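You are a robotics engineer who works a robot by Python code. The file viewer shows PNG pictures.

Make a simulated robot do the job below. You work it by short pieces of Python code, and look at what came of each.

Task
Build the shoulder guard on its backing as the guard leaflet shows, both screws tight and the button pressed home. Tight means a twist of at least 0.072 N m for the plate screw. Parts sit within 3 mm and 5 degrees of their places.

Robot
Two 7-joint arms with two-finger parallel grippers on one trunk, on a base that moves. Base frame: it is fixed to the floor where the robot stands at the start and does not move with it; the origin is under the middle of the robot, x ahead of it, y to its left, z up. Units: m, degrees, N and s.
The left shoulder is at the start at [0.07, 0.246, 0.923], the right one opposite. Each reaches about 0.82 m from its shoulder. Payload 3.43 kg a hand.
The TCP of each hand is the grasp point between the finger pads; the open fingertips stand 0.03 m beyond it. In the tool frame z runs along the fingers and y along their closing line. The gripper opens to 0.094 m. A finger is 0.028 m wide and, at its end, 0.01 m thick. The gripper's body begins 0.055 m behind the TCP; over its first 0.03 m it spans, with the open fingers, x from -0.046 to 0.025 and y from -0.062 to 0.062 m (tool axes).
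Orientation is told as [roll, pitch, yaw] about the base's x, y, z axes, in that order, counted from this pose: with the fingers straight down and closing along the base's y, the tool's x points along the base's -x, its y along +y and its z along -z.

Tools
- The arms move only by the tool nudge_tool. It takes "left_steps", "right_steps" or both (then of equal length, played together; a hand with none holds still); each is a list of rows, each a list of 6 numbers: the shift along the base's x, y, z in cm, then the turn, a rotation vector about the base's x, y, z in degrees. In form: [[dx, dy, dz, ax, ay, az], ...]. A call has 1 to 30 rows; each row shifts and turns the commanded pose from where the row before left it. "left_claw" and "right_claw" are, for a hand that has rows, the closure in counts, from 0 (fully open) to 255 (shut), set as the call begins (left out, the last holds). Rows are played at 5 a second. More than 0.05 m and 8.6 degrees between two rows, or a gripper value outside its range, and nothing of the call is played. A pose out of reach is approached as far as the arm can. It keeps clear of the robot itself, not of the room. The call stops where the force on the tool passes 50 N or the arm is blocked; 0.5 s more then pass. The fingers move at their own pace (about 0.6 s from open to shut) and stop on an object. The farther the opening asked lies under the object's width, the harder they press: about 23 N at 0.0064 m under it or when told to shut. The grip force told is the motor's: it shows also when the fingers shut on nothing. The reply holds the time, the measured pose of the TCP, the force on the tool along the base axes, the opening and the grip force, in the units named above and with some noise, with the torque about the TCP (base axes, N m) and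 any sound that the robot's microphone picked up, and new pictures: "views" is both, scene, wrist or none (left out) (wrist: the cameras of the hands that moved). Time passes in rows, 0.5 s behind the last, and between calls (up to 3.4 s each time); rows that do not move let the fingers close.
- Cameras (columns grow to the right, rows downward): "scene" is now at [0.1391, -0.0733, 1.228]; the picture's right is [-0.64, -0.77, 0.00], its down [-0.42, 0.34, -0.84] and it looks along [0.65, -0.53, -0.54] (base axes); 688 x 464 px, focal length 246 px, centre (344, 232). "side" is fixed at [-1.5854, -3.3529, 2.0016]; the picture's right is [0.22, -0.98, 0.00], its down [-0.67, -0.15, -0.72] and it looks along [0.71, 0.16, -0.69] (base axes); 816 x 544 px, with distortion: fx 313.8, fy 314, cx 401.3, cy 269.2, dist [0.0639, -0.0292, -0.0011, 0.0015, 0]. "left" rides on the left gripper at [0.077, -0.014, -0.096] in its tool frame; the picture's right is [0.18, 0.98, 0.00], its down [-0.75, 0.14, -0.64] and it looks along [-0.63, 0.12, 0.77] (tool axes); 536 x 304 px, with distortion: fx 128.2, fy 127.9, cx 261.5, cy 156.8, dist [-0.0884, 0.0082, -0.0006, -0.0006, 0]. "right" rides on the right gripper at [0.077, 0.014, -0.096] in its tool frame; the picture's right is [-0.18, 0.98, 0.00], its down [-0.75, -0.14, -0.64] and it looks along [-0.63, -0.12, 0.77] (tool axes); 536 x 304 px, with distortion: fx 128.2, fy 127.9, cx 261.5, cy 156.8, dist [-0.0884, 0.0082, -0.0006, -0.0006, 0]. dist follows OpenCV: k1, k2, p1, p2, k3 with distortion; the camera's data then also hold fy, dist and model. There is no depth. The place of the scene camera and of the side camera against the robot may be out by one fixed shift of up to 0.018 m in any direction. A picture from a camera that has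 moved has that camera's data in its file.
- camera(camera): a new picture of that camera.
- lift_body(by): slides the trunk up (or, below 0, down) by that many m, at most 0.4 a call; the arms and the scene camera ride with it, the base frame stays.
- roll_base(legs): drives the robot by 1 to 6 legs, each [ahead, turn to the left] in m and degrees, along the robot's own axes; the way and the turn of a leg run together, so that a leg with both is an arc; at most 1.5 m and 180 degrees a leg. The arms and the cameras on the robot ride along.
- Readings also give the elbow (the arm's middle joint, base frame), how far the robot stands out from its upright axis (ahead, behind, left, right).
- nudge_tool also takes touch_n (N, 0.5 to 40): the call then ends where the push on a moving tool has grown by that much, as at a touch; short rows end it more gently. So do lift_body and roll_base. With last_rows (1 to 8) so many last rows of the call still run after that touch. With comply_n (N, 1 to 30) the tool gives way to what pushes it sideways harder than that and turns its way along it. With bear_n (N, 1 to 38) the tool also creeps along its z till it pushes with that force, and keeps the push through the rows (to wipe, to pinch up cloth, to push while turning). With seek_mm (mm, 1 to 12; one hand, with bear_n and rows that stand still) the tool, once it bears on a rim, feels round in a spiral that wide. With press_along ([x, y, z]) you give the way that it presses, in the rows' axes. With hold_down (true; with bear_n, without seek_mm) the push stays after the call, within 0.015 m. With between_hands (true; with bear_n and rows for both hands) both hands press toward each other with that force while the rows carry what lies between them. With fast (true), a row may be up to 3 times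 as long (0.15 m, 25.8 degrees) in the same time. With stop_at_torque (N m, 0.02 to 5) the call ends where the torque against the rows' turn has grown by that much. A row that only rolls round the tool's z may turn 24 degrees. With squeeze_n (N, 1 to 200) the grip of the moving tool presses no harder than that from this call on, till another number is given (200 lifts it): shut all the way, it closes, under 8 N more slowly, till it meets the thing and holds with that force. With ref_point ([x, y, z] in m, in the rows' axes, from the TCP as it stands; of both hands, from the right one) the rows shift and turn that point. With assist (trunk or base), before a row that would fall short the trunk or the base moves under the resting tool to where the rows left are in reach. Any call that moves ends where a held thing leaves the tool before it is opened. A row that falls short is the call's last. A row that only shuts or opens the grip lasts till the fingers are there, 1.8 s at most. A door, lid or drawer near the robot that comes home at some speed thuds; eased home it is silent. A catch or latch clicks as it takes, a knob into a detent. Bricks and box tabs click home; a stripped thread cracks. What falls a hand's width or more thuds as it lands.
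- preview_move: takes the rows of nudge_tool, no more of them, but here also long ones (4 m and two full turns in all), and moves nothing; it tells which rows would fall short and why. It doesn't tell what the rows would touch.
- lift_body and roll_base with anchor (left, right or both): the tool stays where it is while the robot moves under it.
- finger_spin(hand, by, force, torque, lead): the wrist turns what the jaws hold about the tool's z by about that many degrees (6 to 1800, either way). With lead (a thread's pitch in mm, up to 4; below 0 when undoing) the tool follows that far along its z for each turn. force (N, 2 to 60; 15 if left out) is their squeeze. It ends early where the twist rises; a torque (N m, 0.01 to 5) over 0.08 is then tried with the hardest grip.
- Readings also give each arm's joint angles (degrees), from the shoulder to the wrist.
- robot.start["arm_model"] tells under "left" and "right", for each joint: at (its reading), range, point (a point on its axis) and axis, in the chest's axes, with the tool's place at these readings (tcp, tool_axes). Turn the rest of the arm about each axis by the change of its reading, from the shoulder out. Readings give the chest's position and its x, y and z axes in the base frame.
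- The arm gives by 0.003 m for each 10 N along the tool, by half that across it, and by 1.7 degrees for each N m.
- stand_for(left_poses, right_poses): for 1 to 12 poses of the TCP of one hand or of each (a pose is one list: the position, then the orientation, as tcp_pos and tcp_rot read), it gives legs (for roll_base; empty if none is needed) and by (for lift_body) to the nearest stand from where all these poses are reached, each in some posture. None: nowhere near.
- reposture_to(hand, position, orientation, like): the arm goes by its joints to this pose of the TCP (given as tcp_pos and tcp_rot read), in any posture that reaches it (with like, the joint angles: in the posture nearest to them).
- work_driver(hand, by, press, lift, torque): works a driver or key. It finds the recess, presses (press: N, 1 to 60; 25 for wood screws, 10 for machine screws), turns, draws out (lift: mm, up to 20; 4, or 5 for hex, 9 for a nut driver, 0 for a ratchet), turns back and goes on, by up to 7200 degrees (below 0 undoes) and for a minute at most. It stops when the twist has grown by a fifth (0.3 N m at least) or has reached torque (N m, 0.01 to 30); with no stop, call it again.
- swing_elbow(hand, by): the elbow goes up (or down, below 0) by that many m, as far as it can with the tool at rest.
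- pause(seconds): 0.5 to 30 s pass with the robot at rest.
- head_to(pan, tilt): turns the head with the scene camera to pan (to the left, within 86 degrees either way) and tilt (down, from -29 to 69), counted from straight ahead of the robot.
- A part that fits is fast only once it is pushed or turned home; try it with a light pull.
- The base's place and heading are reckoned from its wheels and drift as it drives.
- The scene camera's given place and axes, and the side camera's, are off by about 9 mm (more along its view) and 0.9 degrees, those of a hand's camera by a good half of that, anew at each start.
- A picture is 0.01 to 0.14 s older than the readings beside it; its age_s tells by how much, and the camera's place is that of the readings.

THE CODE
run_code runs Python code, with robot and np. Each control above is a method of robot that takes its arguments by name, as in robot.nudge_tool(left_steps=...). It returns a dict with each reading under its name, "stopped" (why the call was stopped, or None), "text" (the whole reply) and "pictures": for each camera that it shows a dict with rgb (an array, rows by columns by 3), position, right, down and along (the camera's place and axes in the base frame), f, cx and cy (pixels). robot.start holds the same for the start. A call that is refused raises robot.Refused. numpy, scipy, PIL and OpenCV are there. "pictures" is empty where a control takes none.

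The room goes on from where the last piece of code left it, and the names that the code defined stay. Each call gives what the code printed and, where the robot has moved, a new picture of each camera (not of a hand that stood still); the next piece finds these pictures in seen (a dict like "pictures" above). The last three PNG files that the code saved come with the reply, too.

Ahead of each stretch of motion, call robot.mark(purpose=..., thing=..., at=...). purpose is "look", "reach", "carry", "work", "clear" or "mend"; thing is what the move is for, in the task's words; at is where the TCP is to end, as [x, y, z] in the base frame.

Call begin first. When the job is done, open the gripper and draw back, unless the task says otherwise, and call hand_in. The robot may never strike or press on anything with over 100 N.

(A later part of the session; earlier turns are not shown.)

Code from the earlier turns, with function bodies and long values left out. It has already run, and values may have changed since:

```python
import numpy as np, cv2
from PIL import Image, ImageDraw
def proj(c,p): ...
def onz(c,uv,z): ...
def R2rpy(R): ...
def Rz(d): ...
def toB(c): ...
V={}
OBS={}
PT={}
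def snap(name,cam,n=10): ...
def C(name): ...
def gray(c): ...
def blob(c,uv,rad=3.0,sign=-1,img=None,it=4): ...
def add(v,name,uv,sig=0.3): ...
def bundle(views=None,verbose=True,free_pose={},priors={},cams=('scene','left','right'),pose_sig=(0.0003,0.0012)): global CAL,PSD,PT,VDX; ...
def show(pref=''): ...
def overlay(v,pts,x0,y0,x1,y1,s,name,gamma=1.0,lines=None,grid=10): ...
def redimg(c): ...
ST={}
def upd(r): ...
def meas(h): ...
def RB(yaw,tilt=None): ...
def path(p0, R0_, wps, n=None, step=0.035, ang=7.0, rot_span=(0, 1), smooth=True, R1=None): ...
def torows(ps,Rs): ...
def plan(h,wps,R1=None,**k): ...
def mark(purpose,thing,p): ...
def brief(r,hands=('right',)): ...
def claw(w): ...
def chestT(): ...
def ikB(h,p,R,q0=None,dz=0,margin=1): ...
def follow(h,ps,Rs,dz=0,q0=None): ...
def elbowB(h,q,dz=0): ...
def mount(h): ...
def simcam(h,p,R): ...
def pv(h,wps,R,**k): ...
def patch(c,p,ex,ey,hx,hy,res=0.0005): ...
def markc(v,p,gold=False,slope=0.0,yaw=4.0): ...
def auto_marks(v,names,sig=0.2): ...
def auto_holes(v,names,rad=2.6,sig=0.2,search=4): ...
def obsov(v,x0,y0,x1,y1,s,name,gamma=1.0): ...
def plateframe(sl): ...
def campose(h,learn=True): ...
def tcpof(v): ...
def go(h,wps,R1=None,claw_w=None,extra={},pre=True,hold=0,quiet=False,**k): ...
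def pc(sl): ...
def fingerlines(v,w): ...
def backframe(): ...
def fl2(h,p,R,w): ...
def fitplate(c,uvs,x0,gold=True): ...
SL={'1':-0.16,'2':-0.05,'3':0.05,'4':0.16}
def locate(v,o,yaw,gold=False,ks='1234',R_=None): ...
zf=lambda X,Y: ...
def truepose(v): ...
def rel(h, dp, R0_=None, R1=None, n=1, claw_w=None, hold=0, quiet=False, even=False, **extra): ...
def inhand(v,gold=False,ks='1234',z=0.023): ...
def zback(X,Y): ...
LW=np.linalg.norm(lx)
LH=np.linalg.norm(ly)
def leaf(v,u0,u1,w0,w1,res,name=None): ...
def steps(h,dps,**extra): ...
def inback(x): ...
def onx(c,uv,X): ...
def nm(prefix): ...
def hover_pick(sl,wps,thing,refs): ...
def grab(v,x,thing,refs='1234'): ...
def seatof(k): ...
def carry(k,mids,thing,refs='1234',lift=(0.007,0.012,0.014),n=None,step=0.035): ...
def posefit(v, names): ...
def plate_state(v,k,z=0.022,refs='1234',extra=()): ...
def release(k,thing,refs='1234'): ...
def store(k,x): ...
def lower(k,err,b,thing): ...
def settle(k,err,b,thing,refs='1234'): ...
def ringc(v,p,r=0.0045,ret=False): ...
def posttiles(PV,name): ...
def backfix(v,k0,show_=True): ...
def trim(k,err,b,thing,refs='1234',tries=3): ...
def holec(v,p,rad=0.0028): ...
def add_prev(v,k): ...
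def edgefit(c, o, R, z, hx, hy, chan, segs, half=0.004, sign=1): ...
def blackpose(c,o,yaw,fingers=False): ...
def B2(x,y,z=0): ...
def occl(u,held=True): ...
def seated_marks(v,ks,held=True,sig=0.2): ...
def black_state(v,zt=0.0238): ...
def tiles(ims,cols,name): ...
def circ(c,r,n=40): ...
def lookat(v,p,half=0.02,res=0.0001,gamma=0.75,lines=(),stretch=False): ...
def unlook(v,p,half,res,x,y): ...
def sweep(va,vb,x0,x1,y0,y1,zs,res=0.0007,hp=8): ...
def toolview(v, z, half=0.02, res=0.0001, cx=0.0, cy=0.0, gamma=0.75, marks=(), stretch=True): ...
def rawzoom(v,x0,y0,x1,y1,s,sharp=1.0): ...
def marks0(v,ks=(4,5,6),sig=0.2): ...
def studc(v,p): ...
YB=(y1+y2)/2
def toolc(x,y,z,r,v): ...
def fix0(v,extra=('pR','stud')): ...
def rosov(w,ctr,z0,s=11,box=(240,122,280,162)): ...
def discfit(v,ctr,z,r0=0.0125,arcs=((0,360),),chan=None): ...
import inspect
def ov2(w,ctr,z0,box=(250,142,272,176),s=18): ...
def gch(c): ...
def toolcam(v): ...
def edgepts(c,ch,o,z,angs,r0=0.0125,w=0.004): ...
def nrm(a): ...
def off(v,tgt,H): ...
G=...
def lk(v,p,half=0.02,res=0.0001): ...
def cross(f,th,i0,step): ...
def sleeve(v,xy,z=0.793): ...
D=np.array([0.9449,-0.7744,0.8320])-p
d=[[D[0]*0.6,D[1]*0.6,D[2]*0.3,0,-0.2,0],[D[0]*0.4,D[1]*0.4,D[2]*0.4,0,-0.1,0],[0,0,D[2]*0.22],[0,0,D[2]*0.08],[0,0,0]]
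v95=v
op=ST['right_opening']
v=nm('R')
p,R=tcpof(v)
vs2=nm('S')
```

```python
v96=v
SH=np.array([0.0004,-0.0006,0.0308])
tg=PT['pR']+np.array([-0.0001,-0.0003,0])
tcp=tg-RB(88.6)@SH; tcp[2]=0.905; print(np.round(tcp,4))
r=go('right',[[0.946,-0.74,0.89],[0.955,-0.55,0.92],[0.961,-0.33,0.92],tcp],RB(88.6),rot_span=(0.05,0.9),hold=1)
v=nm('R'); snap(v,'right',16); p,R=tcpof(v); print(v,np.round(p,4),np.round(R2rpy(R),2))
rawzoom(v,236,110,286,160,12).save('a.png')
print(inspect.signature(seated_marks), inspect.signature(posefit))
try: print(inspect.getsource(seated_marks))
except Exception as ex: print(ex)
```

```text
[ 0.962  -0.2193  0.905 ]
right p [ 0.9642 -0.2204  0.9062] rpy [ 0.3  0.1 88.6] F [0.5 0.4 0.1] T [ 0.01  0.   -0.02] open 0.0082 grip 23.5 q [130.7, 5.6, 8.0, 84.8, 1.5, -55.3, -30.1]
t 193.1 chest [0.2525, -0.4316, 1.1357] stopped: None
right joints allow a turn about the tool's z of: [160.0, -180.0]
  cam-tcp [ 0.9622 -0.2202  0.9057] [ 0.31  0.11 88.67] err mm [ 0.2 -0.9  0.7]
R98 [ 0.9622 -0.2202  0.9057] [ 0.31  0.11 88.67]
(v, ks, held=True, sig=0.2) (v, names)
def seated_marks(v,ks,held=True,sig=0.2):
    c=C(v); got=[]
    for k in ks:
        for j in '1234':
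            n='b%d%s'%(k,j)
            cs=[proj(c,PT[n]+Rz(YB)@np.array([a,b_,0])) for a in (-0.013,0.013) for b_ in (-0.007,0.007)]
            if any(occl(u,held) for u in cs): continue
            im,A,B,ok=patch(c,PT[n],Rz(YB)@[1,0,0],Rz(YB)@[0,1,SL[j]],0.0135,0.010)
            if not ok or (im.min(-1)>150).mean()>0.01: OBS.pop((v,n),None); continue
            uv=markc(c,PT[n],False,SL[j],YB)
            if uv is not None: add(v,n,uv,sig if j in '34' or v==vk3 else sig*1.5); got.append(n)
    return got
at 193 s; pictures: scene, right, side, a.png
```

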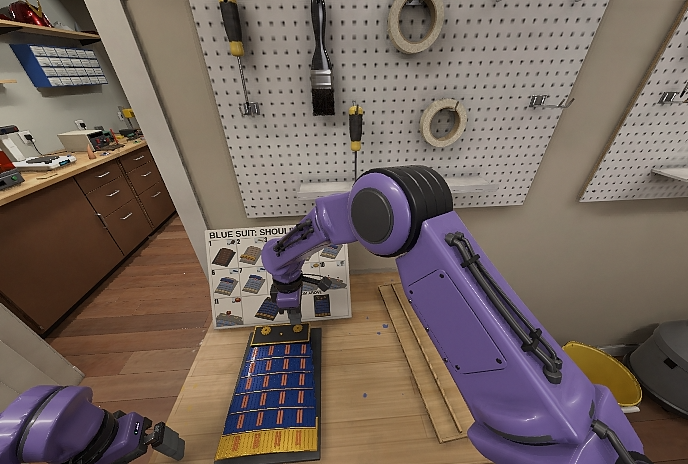

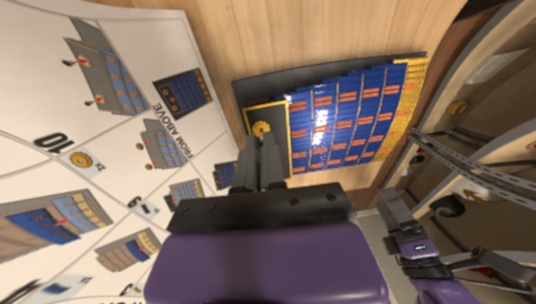

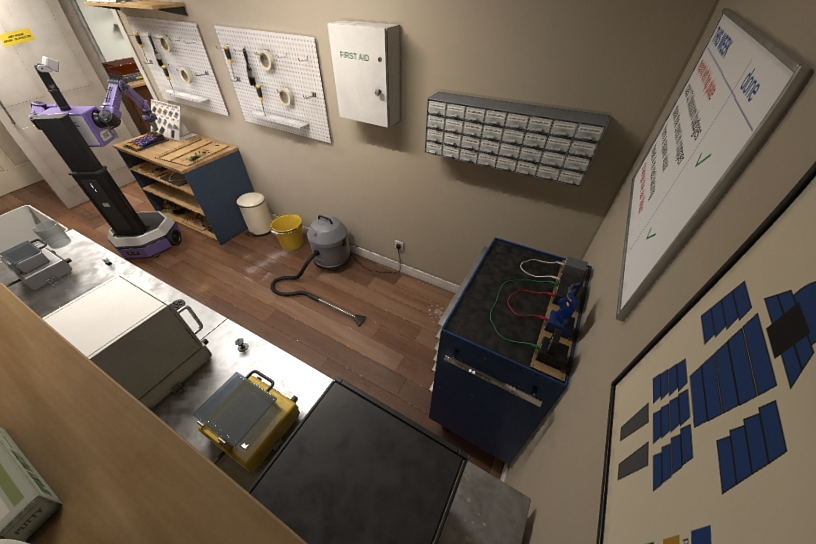

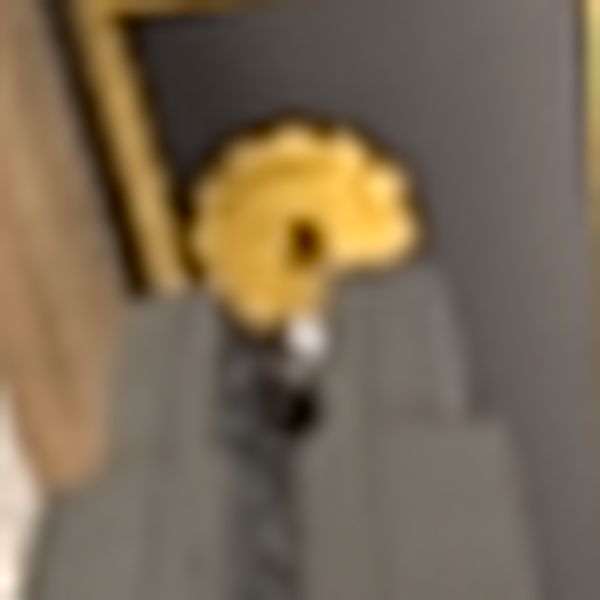

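```python
v98=v
def marks9(v,ks=(3,4,5,6),sig=0.2):
    c=C(v); got=[]
    for k in ks:
        for j in '1234':
            n='b%d%s'%(k,j)
            if n not in PT: continue
            cs=[proj(c,PT[n]+Rz(YB)@np.array([a,b_,0])) for a in (-0.013,0.013) for b_ in (-0.007,0.007)]
            if any((u[1]>126 and 226<u[0]<290) or u[1]>178 or u[1]<3 or u[0]<3 or u[0]>530 for u in cs): continue
            im,A,B,ok=patch(c,PT[n],Rz(YB)@[1,0,0],Rz(YB)@[0,1,SL[j]],0.0135,0.010)
            if not ok or (im.min(-1)>150).mean()>0.01: OBS.pop((v,n),None); continue
            uv=markc(c,PT[n],False,SL[j],YB)
            if uv is not None: add(v,n,uv,sig); got.append(n)
    return got
g=marks9(v); print(g); posefit(v,g); p,R=truepose(v); print(np.round(p,4),np.round(R2rpy(R),2))
o,r0,er=discfit(v,PT['pR'],0.8397,arcs=((170,370),)); print('ros2',np.round((o-PT['pR'])*1e3,2),r0,er)
uv=holec(v,np.r_[PT['pR'][:2],0.8425]); print('hole',np.round((onz(C(v),uv,0.8425)-PT['pR'])*1e3,2))
u=proj(C(v),PT['pR']).astype(int); box=(u[0]-20,u[1]-20,u[0]+20,u[1]+20)
tiles([rosov(v,PT['pR'],0.8377,box=box),toolview(v,0.0308+0.008,0.022)],2,'a.png')
leaf(v,LW*0.45,LW,0,LH*0.72,0.00022,'b.png')
```

```text
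['b31', 'b32', 'b33', 'b34', 'b41', 'b42', 'b43', 'b44', 'b51', 'b52', 'b54', 'b61', 'b62']
R98 fit 13 rms 0.35 [ 0.13  1.19 -0.75] [ 0.03 -0.04  0.02]
[ 0.9624 -0.2189  0.905 ] [ 0.27  0.08 88.69]
ros2 [-0.18 -1.01  0.01] 0.011939932841486145 0.16091694963466757
hole [-0.17 -0.19  2.81]
at 193 s; pictures: a.png, b.png
```

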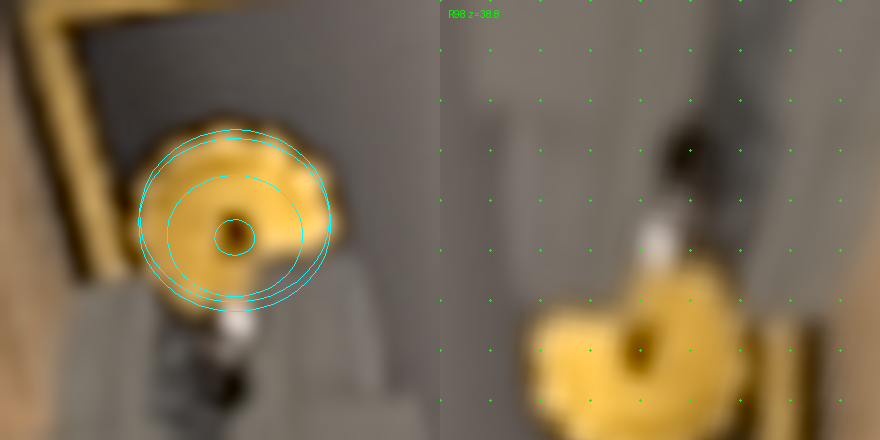

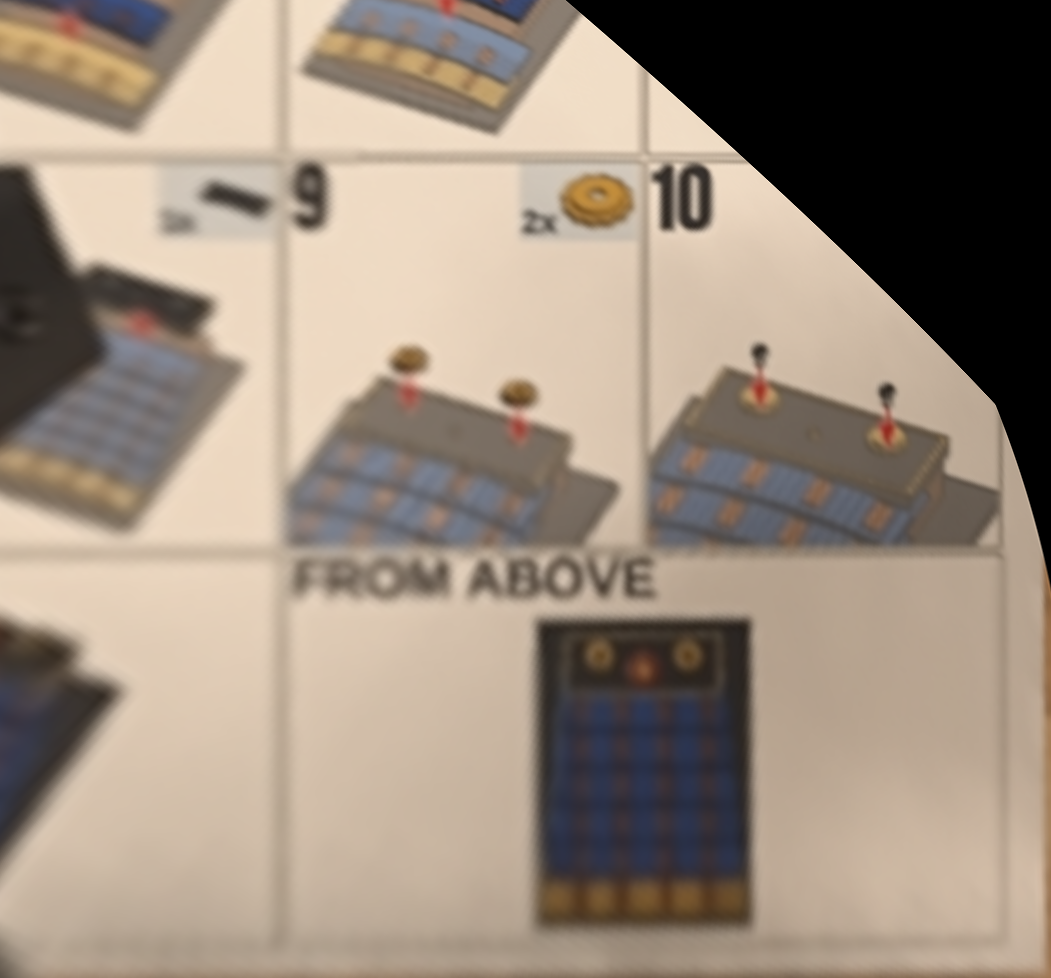

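```python
tgR=PT['pR']+np.array([-0.00015,-0.0004,0])
ST_=np.array([0.0004,-0.0006,0.0400])   # screw tip in the tool frame (length still a guess)
e=off(v,tgR,ST_)
D=np.array([-e[0],-e[1],0.887-p[2]])
d=[[D[0]*0.6,D[1]*0.6,D[2]*0.35,-0.15,0,0],[D[0]*0.4,D[1]*0.4+0.0001,D[2]*0.4,-0.1,0,0],[0,0,D[2]*0.25],[0,0,0]]
r=steps('right',d)
def fix9(v):
    g=marks9(v); posefit(v,g); return truepose(v)
v=nm('R'); snap(v,'right',16); p,R=fix9(v); print(v,np.round(p,4)); e=off(v,tgR,ST_)
o,r0,er=discfit(v,PT['pR'],0.8397,arcs=((210,290),)); print('ros2',np.round((o-PT['pR'])*1e3,2),r0,er)
box=(246,120,278,152)
tiles([rosov(v,tgR,0.8377,s=14,box=box),rawzoom(v,*box,14)],2,'a.png')
```

```text
held - target mm [ 0.27  0.42 25.29] rpy [ 0.27  0.08 88.69]
right p [ 0.9628 -0.2196  0.8876] rpy [ 0.3  0.1 88.6] F [-0.4 -0.   0.5] T [-0.04 -0.    0.  ] open 0.0082 grip 23.4 q [128.5, 5.4, 7.9, 84.6, 0.7, -53.0, -30.7]
t 194.1 chest [0.2525, -0.4316, 1.1357] stopped: None
right joints allow a turn about the tool's z of: [160.0, -180.0]
  cam-tcp [ 0.9636 -0.22    0.8884] [ 0.27  0.13 88.68]
R99 fit 12 rms 0.19 [-1.87  0.47 -0.96] [0.01 0.   0.03]
R99 [ 0.9616 -0.2195  0.8874]
held - target mm [-0.48 -0.14  7.72] rpy [ 0.27  0.12 88.71]
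ros2 [-0.41 -1.91  0.01] 0.011325280208372908 0.19872539247760998
at 194 s; pictures: scene, right, side, a.png
```

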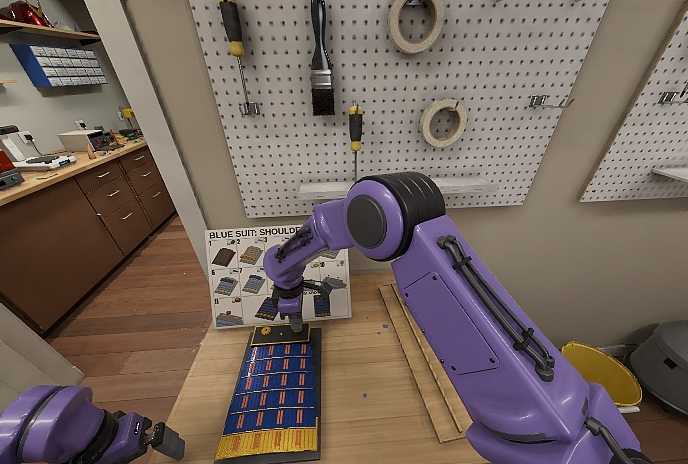

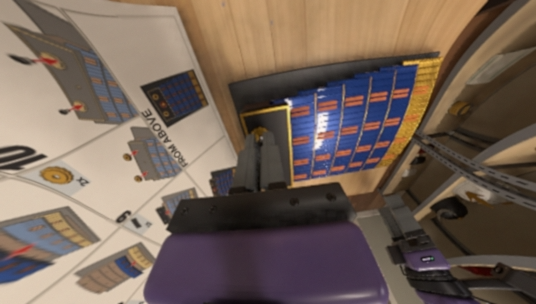

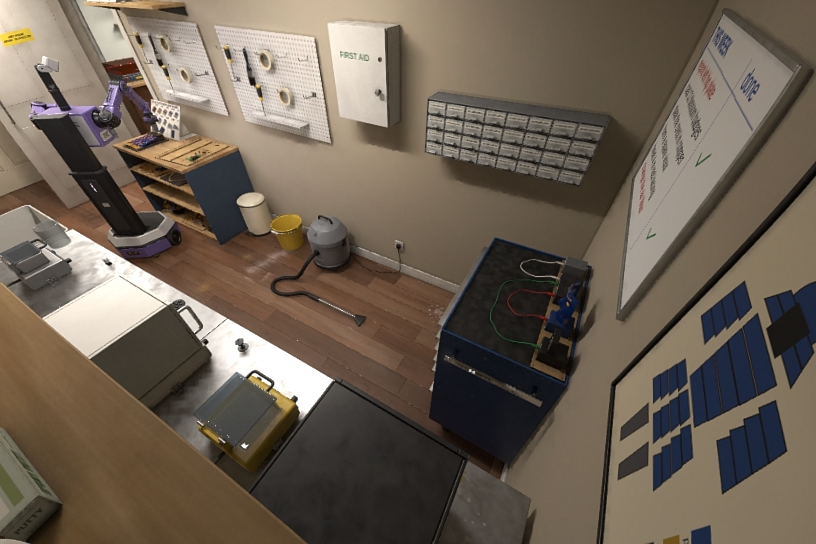

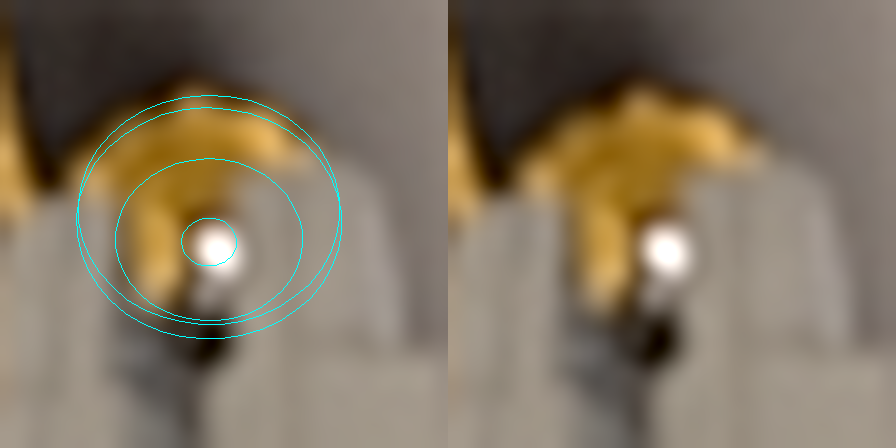

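```python
d=[[0.0005,0.0001,-0.001],[0,0,-0.001],[0,0,-0.0008]]+[[0,0,-0.0005]]*20
r=steps('right',d,touch_n=2.0)
v=nm('R'); snap(v,'right',16); p,R=fix9(v); print(v,np.round(p,4)); e=off(v,tgR,ST_)
box=(246,122,278,154)
tiles([rosov(v,tgR,0.8377,s=14,box=box),rawzoom(v,*box,14),rawzoom('R99',*box,14)],3,'a.png')
```

```text
right p [ 0.9628 -0.2197  0.8837] rpy [ 0.3  0.1 88.6] F [0.6 0.1 0.2] T [ 0.   -0.04 -0.02] open 0.0082 grip 23.0 q [127.9, 5.4, 7.8, 84.3, 0.5, -52.6, -30.9]
t 196.4 chest [0.2524, -0.4317, 1.1356] stopped: stopped in row 9 (right hand): the force on the tool changed by as much as was asked; the commanded pose now lies on the row's line, as far along as the tool got
right joints allow a turn about the tool's z of: [170.0, -180.0]
stopped in row 9 (right hand): the force on the tool changed by as much as was asked; the commanded pose now lies on the row's line, as far along as the tool got
  cam-tcp [ 0.9622 -0.2193  0.8836] [ 0.33  0.13 88.52]
R100 fit 11 rms 0.36 [-0.96 -0.19 -1.21] [ 0.   -0.03  0.05]
R100 [ 0.9612 -0.2195  0.8824]
held - target mm [-0.89 -0.14  2.75] rpy [ 0.29  0.13 88.57]
at 196 s; pictures: scene, right, side, a.png
```

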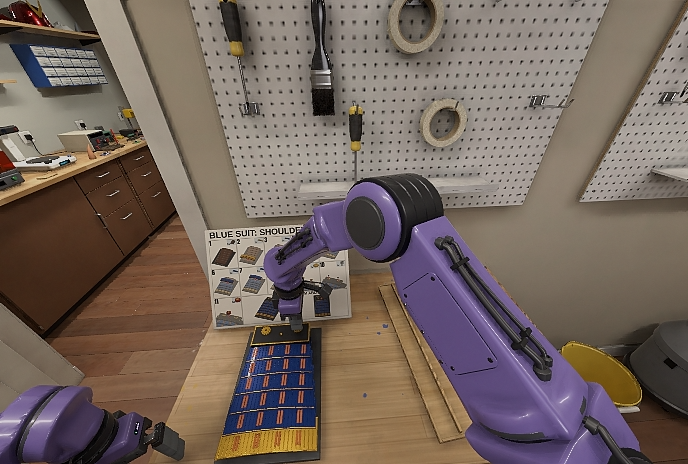

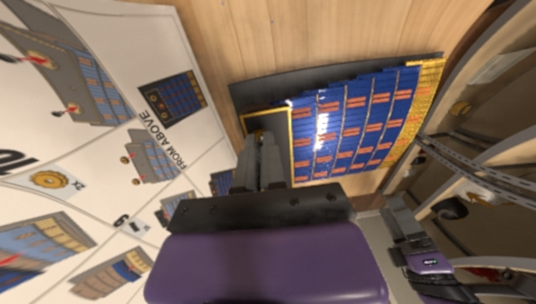

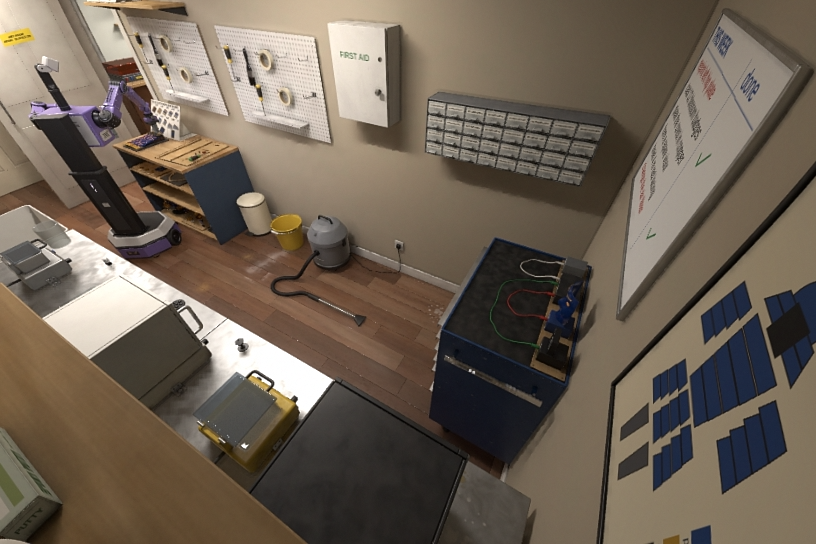

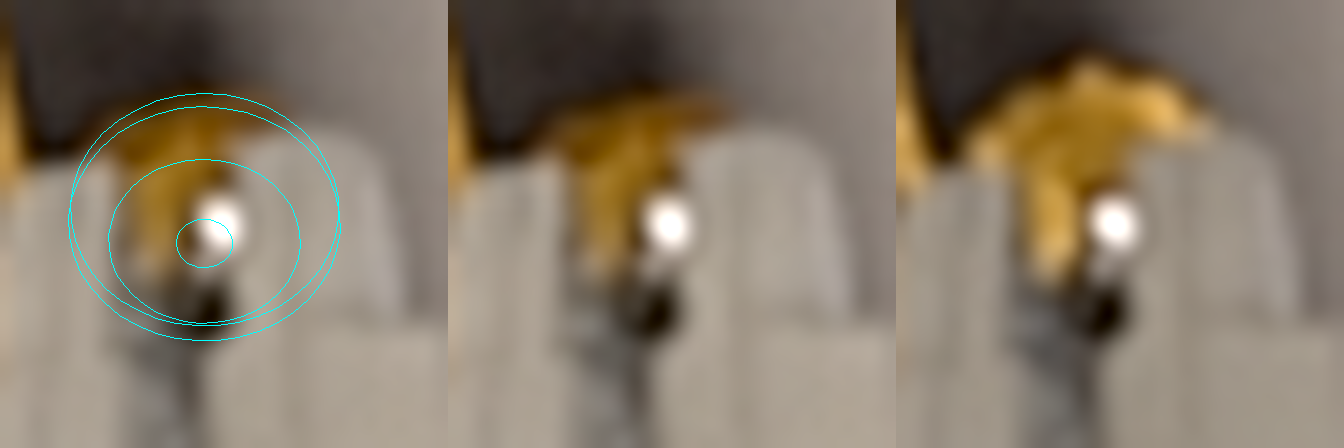

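```python
r=steps('right',[[0.0004,0,0.0003],[0.0006,0.0001,0],[0,0,0]])
v=nm('R'); snap(v,'right',16); p,R=fix9(v); print(v,np.round(p,4)); e=off(v,tgR,ST_)
print([np.round(proj(toolcam(v),np.array([0.0004,-0.0006,z])),1) for z in (0.0265,0.0308,0.040)])
tiles([rosov(v,tgR,0.8377,s=14,box=box),rawzoom(v,*box,14),rawzoom('R100',*box,14)],3,'a.png')
```

```text
right p [ 0.9653 -0.2203  0.8837] rpy [ 0.3  0.1 88.6] F [-0.2  0.5  1.3] T [0.02 0.02 0.03] open 0.0082 grip 22.7 q [127.8, 5.4, 7.8, 84.1, 0.6, -52.7, -30.9]
t 197.1 chest [0.2524, -0.4316, 1.1357] stopped: None
right joints allow a turn about the tool's z of: [170.0, -180.0]
  cam-tcp [ 0.9634 -0.2207  0.8832] [ 0.35  0.19 88.59]
R101 fit 12 rms 0.21 [-0.9   1.03 -0.48] [ 0.06 -0.02  0.04]
R101 [ 0.9625 -0.2196  0.8828]
held - target mm [ 0.34 -0.27  3.08] rpy [ 0.33  0.13 88.63]
[array([260.7, 144.7]), array([260.8, 142.7]), array([260.8, 138.6])]
at 197 s; pictures: scene, side, a.png
```

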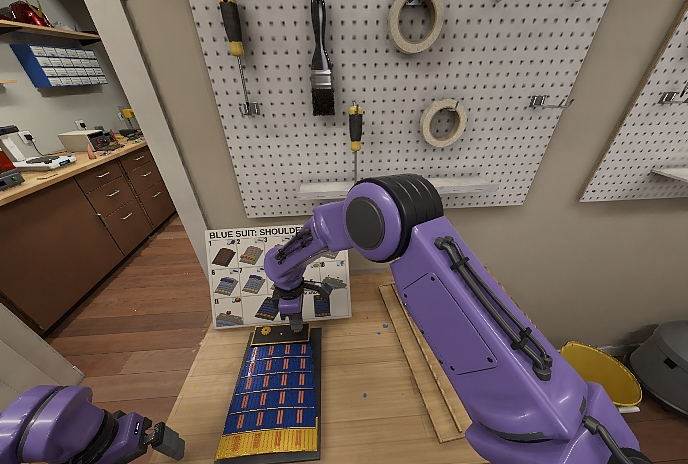

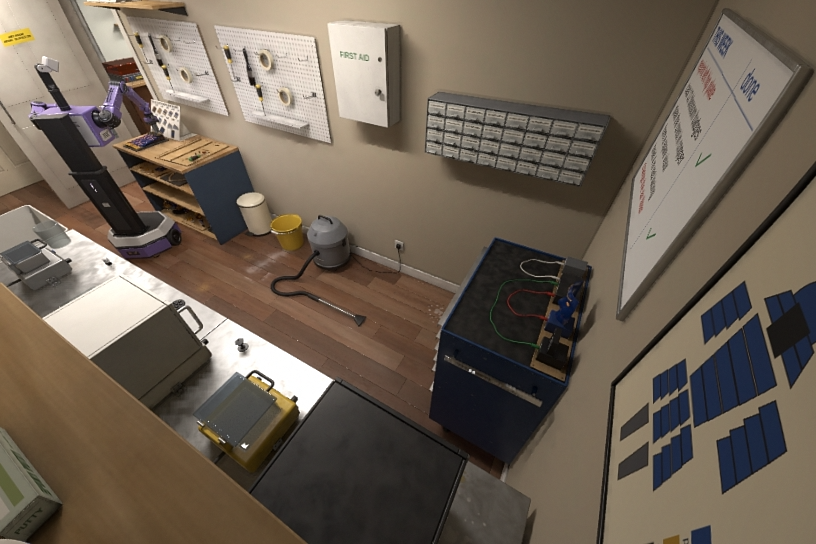

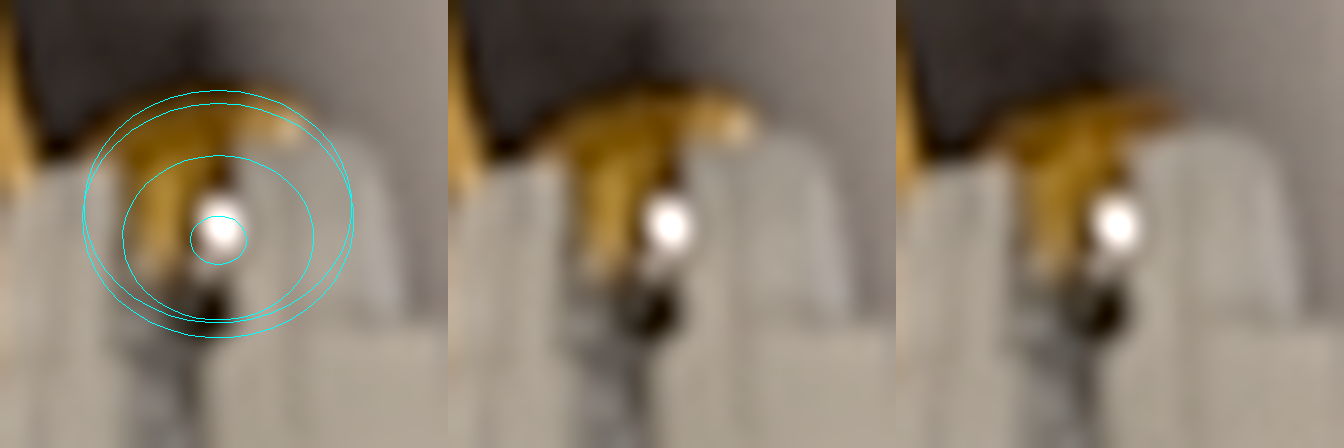

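```python
d=[[-0.0001,0.0002,-0.0004]]+[[0,0,-0.0004]]*20
r=steps('right',d,touch_n=2.0)
v=nm('R'); snap(v,'right',16); p,R=fix9(v); print(v,np.round(p,4)); e=off(v,tgR,ST_)
tiles([rosov(v,tgR,0.8377,s=14,box=box),rawzoom(v,*box,14),rawzoom('R101',*box,14)],3,'a.png')
```

```text
right p [ 0.9653 -0.2202  0.8837] rpy [ 0.3  0.1 88.6] F [ 0.5 -0.5  0. ] T [ 0.    0.   -0.03] open 0.0082 grip 22.8 q [127.8, 5.4, 7.8, 84.1, 0.6, -52.7, -30.9]
t 198.8 chest [0.2524, -0.4317, 1.1356] stopped: stopped in row 6 (right hand): the force on the tool changed by as much as was asked; the commanded pose now lies on the row's line, as far along as the tool got
right joints allow a turn about the tool's z of: [170.0, -180.0]
stopped in row 6 (right hand): the force on the tool changed by as much as was asked; the commanded pose now lies on the row's line, as far along as the tool got
  cam-tcp [ 0.9635 -0.2207  0.8832] [ 0.31  0.2  88.57]
R102 fit 12 rms 0.23 [-0.96  1.09 -0.54] [ 0.06 -0.02  0.04]
R102 [ 0.9625 -0.2195  0.8827]
held - target mm [ 0.35 -0.15  3.01] rpy [ 0.3   0.14 88.61]
at 199 s; pictures: scene, side, a.png
```

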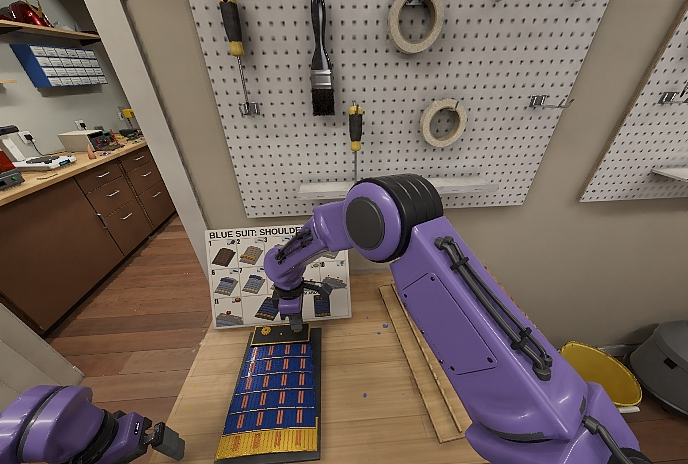

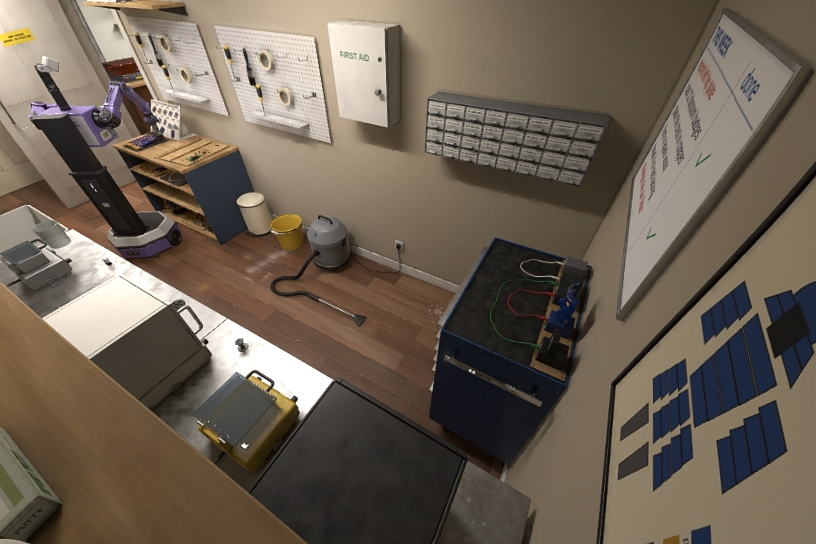

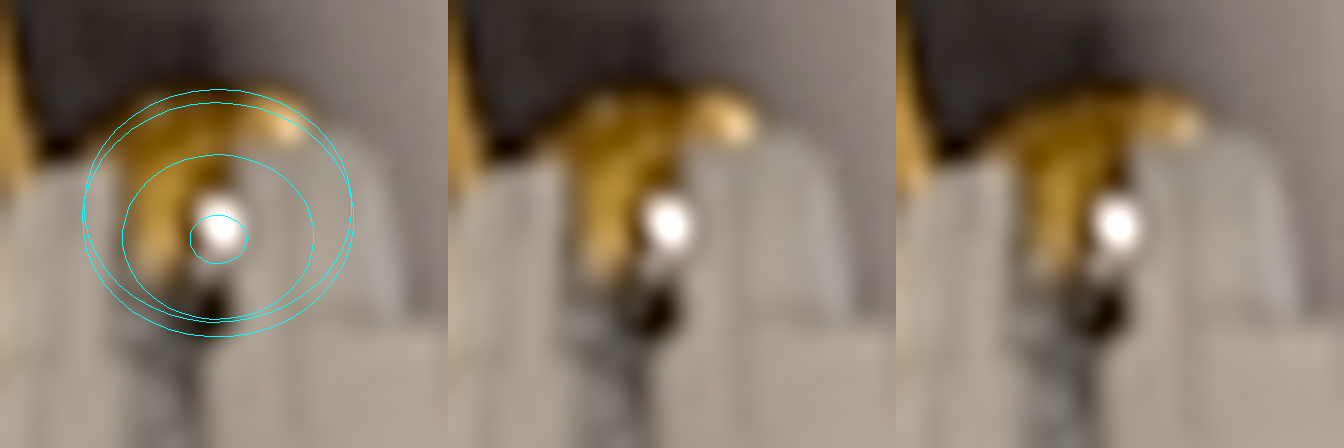

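```python
ims=[]; bx=(250,126,272,152); s=16
for w in ('R96','R98','R99','R100','R102'):
    a=gch(V[w])[bx[1]:bx[3],bx[0]:bx[2]]; im=Image.fromarray((255*nrm(cv2.resize(a,None,fx=s,fy=s,interpolation=cv2.INTER_CUBIC))).astype(np.uint8)).convert('RGB')
    im2=rawzoom(w,*bx,s,sharp=0.5); c=toolcam(w)
    for I in (im,):
        dr=ImageDraw.Draw(I)
        for z,col,rr in ((0.040,(0,255,255),0.0025),(0.0428,(255,0,0),0.0025),(0.0308,(0,255,0),0.00475)):
            dr.line([tuple(u) for u in (proj(c,circ([0.0004,-0.0006,z],rr))-bx[:2]+.5)*s],fill=col)
    ims.append((im,im2))
tiles([a for a,b in ims[:4]]+[b for a,b in ims[:4]],4,'a.png')
print(np.round(gch(V['R96'])[131:147,257:265]))
```

```text
[[110. 102.  78.  57.  55.  53.  58.  68.]
 [109. 110.  96.  79.  58.  42.  39.  44.]
 [103. 102.  99.  94.  73.  48.  36.  32.]
 [102. 101. 101.  96.  79.  60.  44.  32.]
 [106. 104.  98.  85.  73.  61.  47.  35.]
 [109. 106.  94.  75.  63.  57.  47.  35.]
 [107. 105.  90.  64.  53.  50.  42.  31.]
 [104. 101.  88.  59.  48.  46.  37.  29.]
 [100.  98.  82.  53.  46.  45.  36.  28.]
 [ 97.  97.  65.  39.  38.  41.  33.  27.]
 [ 91.  94.  57.  35.  35.  37.  30.  25.]
 [ 95. 101.  66.  43.  41.  35.  26.  23.]
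 [119. 120.  78.  55.  51.  34.  24.  21.]
 [127. 104.  69.  48.  45.  34.  23.  21.]
 [115.  91.  71.  52.  43.  33.  23.  21.]
 [110.  93.  79.  60.  46.  33.  23.  22.]]
at 199 s; pictures: a.png
```

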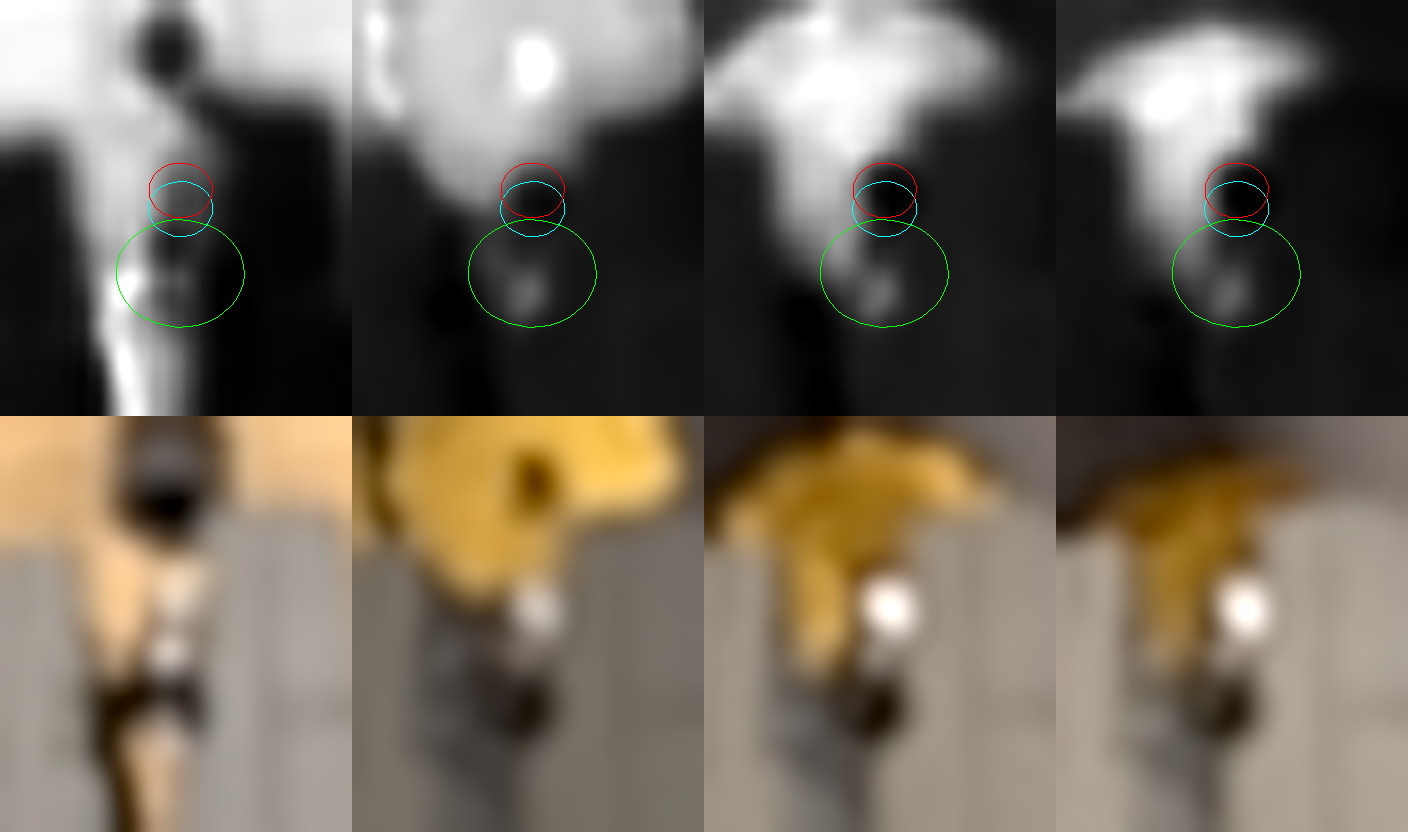

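```python
ST_=np.array([0.0012,-0.0006,0.0400])
r=steps('right',[[-0.0001,0.0004,0.0003],[-0.0002,0.0005,0],[0,0,0]])
v=nm('R'); snap(v,'right',16); p,R=fix9(v); print(v,np.round(p,4)); e=off(v,tgR,ST_)
tiles([rosov(v,tgR,0.8377,s=14,box=box),rawzoom(v,*box,14),rawzoom('R102',*box,14)],3,'a.png')
```

```text
right p [ 0.964  -0.2193  0.8849] rpy [ 0.3  0.1 88.6] F [0.1 0.  0.7] T [-0.   -0.02  0.03] open 0.0082 grip 22.5 q [127.9, 5.3, 7.9, 84.1, 0.6, -52.7, -30.8]
t 199.9 chest [0.2524, -0.4316, 1.1357] stopped: None
right joints allow a turn about the tool's z of: [170.0, -180.0]
  cam-tcp [ 0.9627 -0.2181  0.8825] [ 0.24  0.23 88.64]
R103 fit 12 rms 0.29 [-0.83  0.01  0.42] [0.05 0.02 0.04]
R103 [ 0.9618 -0.218   0.883 ]
held - target mm [-0.29  0.47  3.32] rpy [ 0.26  0.19 88.68]
at 200 s; pictures: scene, side, a.png
```

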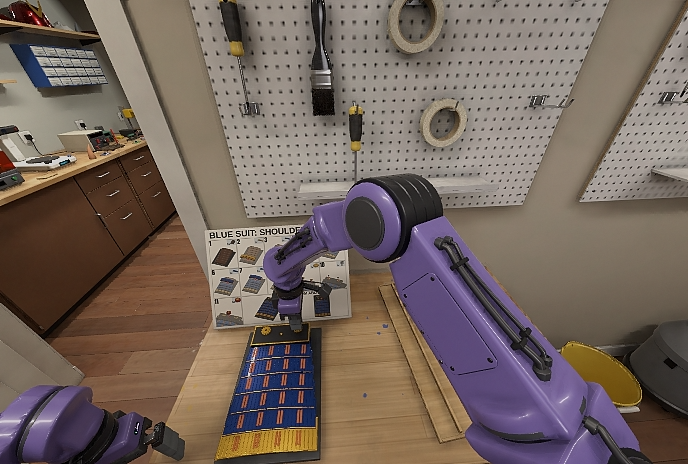

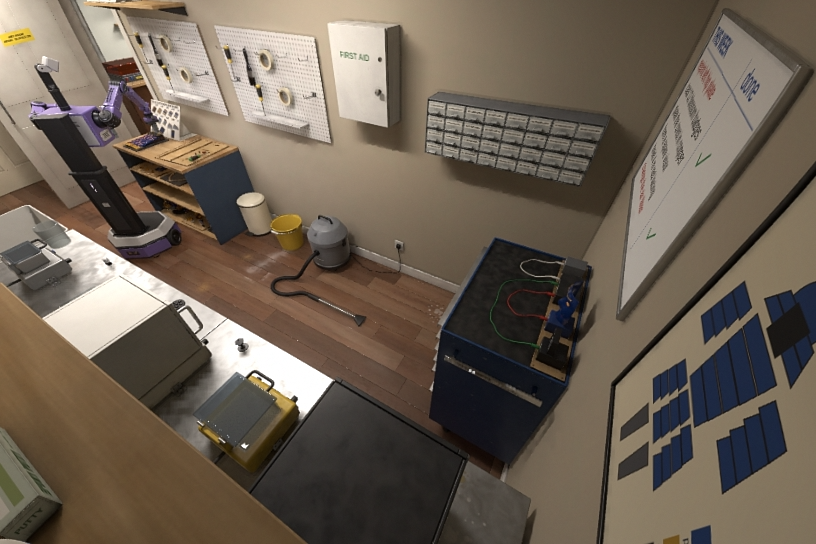

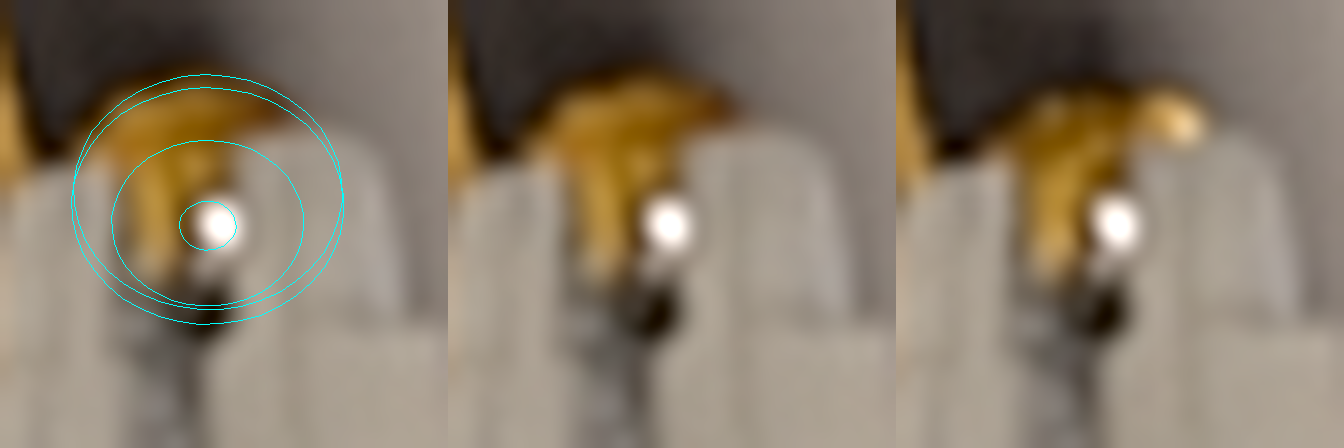

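```python
d=[[0.0003,-0.0002,-0.0003]]+[[0,0,-0.0004]]*18
r=steps('right',d,touch_n=2.0)
v=nm('R'); snap(v,'right',16); p,R=fix9(v); print(v,np.round(p,4)); e=off(v,tgR,ST_)
tiles([rosov(v,tgR,0.8377,s=14,box=box),rawzoom(v,*box,14),rawzoom('R103',*box,14)],3,'a.png')
```

```text
right p [ 0.964  -0.22    0.8828] rpy [ 0.3  0.1 88.6] F [ 0.7 -0.3  0.4] T [ 0.   -0.01  0.01] open 0.0082 grip 22.9 q [127.4, 5.3, 7.8, 83.9, 0.5, -52.5, -30.9]
t 202.5 chest [0.2524, -0.4317, 1.1356] stopped: stopped in row 11 (right hand): the force on the tool changed by as much as was asked; the commanded pose now lies on the row's line, as far along as the tool got
right joints allow a turn about the tool's z of: [170.0, -180.0]
stopped in row 11 (right hand): the force on the tool changed by as much as was asked; the commanded pose now lies on the row's line, as far along as the tool got
  cam-tcp [ 0.9628 -0.2196  0.8802] [ 0.33  0.15 88.66]
R104 fit 11 rms 0.31 [-0.57  0.82 -0.39] [ 0.04  0.   -0.02]
R104 [ 0.9623 -0.2187  0.8799]
held - target mm [ 0.1  -0.14  0.19] rpy [ 0.33  0.11 88.64]
at 203 s; pictures: scene, side, a.png
```

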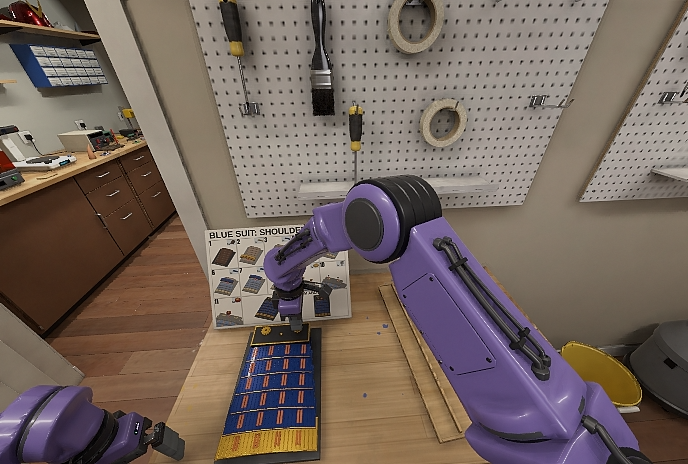

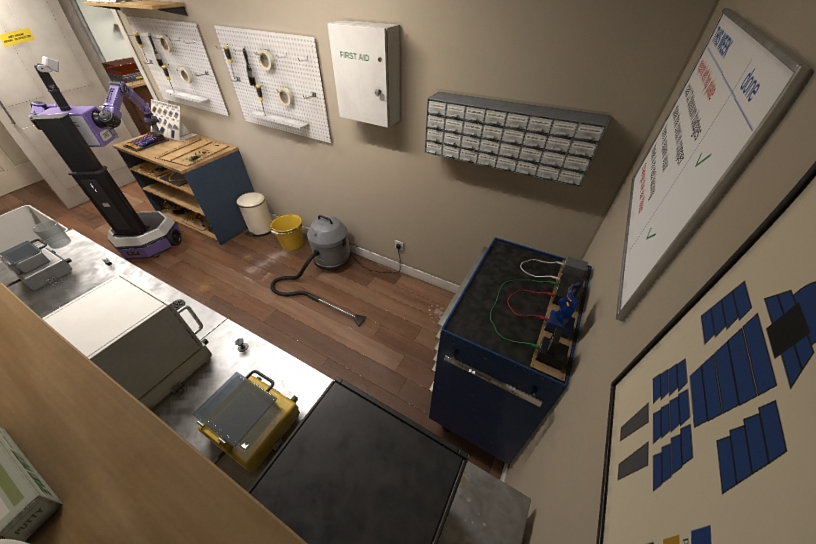

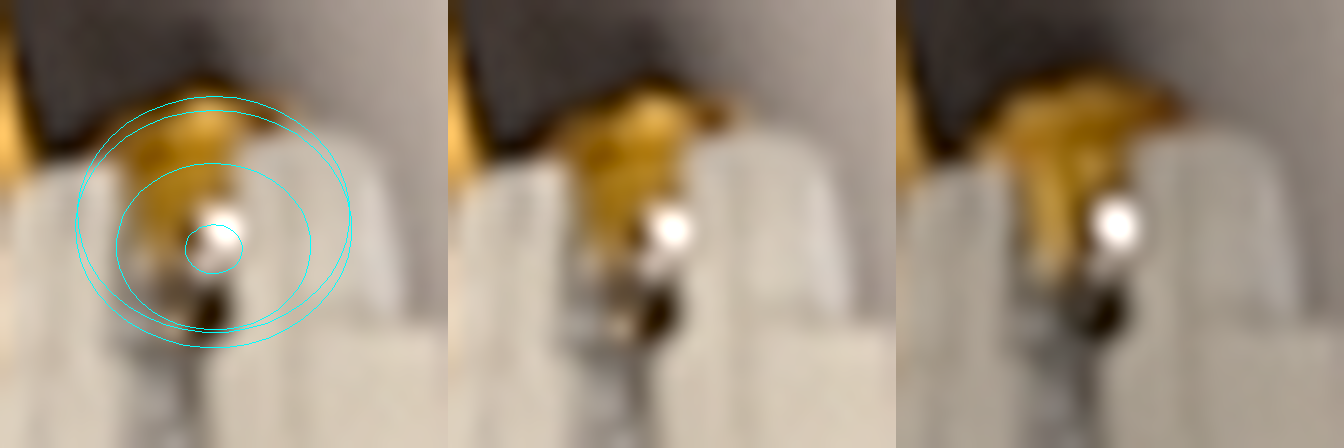

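```python
v104=v
mark('work','first screw, start the thread',[0.9623,-0.2187,0.8795])
r=steps('right',[[0,0,0],[0,0,0]]+[[0,0,0,0,0,-15]]*10+[[0,0,0]],bear_n=3.0)
print(r['text'][:600])
v=nm('R'); snap(v,'right',16); p,R=tcpof(v); print(v,np.round(p,4),np.round(R2rpy(R),2))
def marksG(v,ks=(3,4,5,6),sig=0.2,op=None):
    c=C(v); got=[]
    op=ST['right_opening'] if op is None else op; w=op*1e3*0.45
    for k in ks:
        for j in '1234':
            n='b%d%s'%(k,j)
            if n not in PT: continue
            cs=[proj(c,PT[n]+Rz(YB)@np.array([a,b_,0])) for a in (-0.013,0,0.013) for b_ in (-0.007,0.007)]
            if any((u[1]>124 and 240-w-(u[1]-124)*0.2<u[0]<278+w+(u[1]-124)*0.25) or u[1]>178 or u[1]<3 or u[0]<3 or u[0]>530 for u in cs): continue
            im,A,B,ok=patch(c,PT[n],Rz(YB)@[1,0,0],Rz(YB)@[0,1,SL[j]],0.0135,0.010)
            if not ok or (im.min(-1)>160).mean()>0.01: OBS.pop((v,n),None); continue
            uv=markc(c,PT[n],False,SL[j],YB)
            if uv is not None: add(v,n,uv,sig); got.append(n)
    return got
def fixG(v,**k):
    g=marksG(v,**k); posefit(v,g); return truepose(v)
p,R=fixG(v); print(np.round(p,4)); e=off(v,tgR,ST_)
tiles([rosov(v,tgR,0.8377,s=14,box=box),rawzoom(v,*box,14),rawzoom(v104,*box,14)],3,'a.png')
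```

```text
right p [ 0.9632 -0.2202  0.8781] rpy [  0.4   0.2 -61.4] F [-0.6 -0.3  3.5] T [-0.02  0.06  0.02] open 0.0081 grip 23.3 q [125.9, -16.8, -14.5, 84.4, 45.0, -54.4, 92.5]
t 205.5 chest [0.252, -0.4317, 1.1357] stopped: None
right joints allow a turn about the tool's z of: [30.0, -330.0]
  cam-tcp [ 0.9632 -0.2206  0.8766] [  0.25   0.29 -61.39]
clock: 205.5
left_tcp_pos: [0.6805, -0.1647, 0.87]
left_tcp_rot: [-9.4, 3.4, 3.6]
left_wrist_force: [-0.1, 0.7, 0.2]
left_ft_torque: [0.05, -0.01, 0.0]
left_opening: 0.0941
left_grasp_force: 0.1
left_joint angles: [98.4, 38.6, 67.2, 98.5, 81.1, 80.2, -162.1]
left_elbow: [0.4284, 0.0514, 1.1635]
right_tcp_pos: [0.8652, -0.4772, 0.8781]
right_tcp_rot: [0.4, 0.2, -77.4]
right_wrist_force: [-0.7, -0.1, 3.5]
right_ft_torque: [0.0, 0.06, 0.02]
right_opening: 0.0081
right_grasp_force: 23.3
right_joint angles: [125.9, -16.8, -14.5, 84.4, 45.0, -54.4, 92.5]
right_elbow: [0.6041, -0.4973, 1.2763]
right 
R105 [ 0.9632 -0.2206  0.8766] [  0.25   0.29 -61.39]
R105 fit 8 rms 0.57 [ 0.19 -0.32 -1.39] [-0.02  0.   -0.02]
[ 0.9633 -0.221   0.8753]
held - target mm [-0.25 -0.12 -4.4 ] rpy [  0.23   0.27 -61.41]
at 205 s; pictures: scene, right, side, a.png
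```

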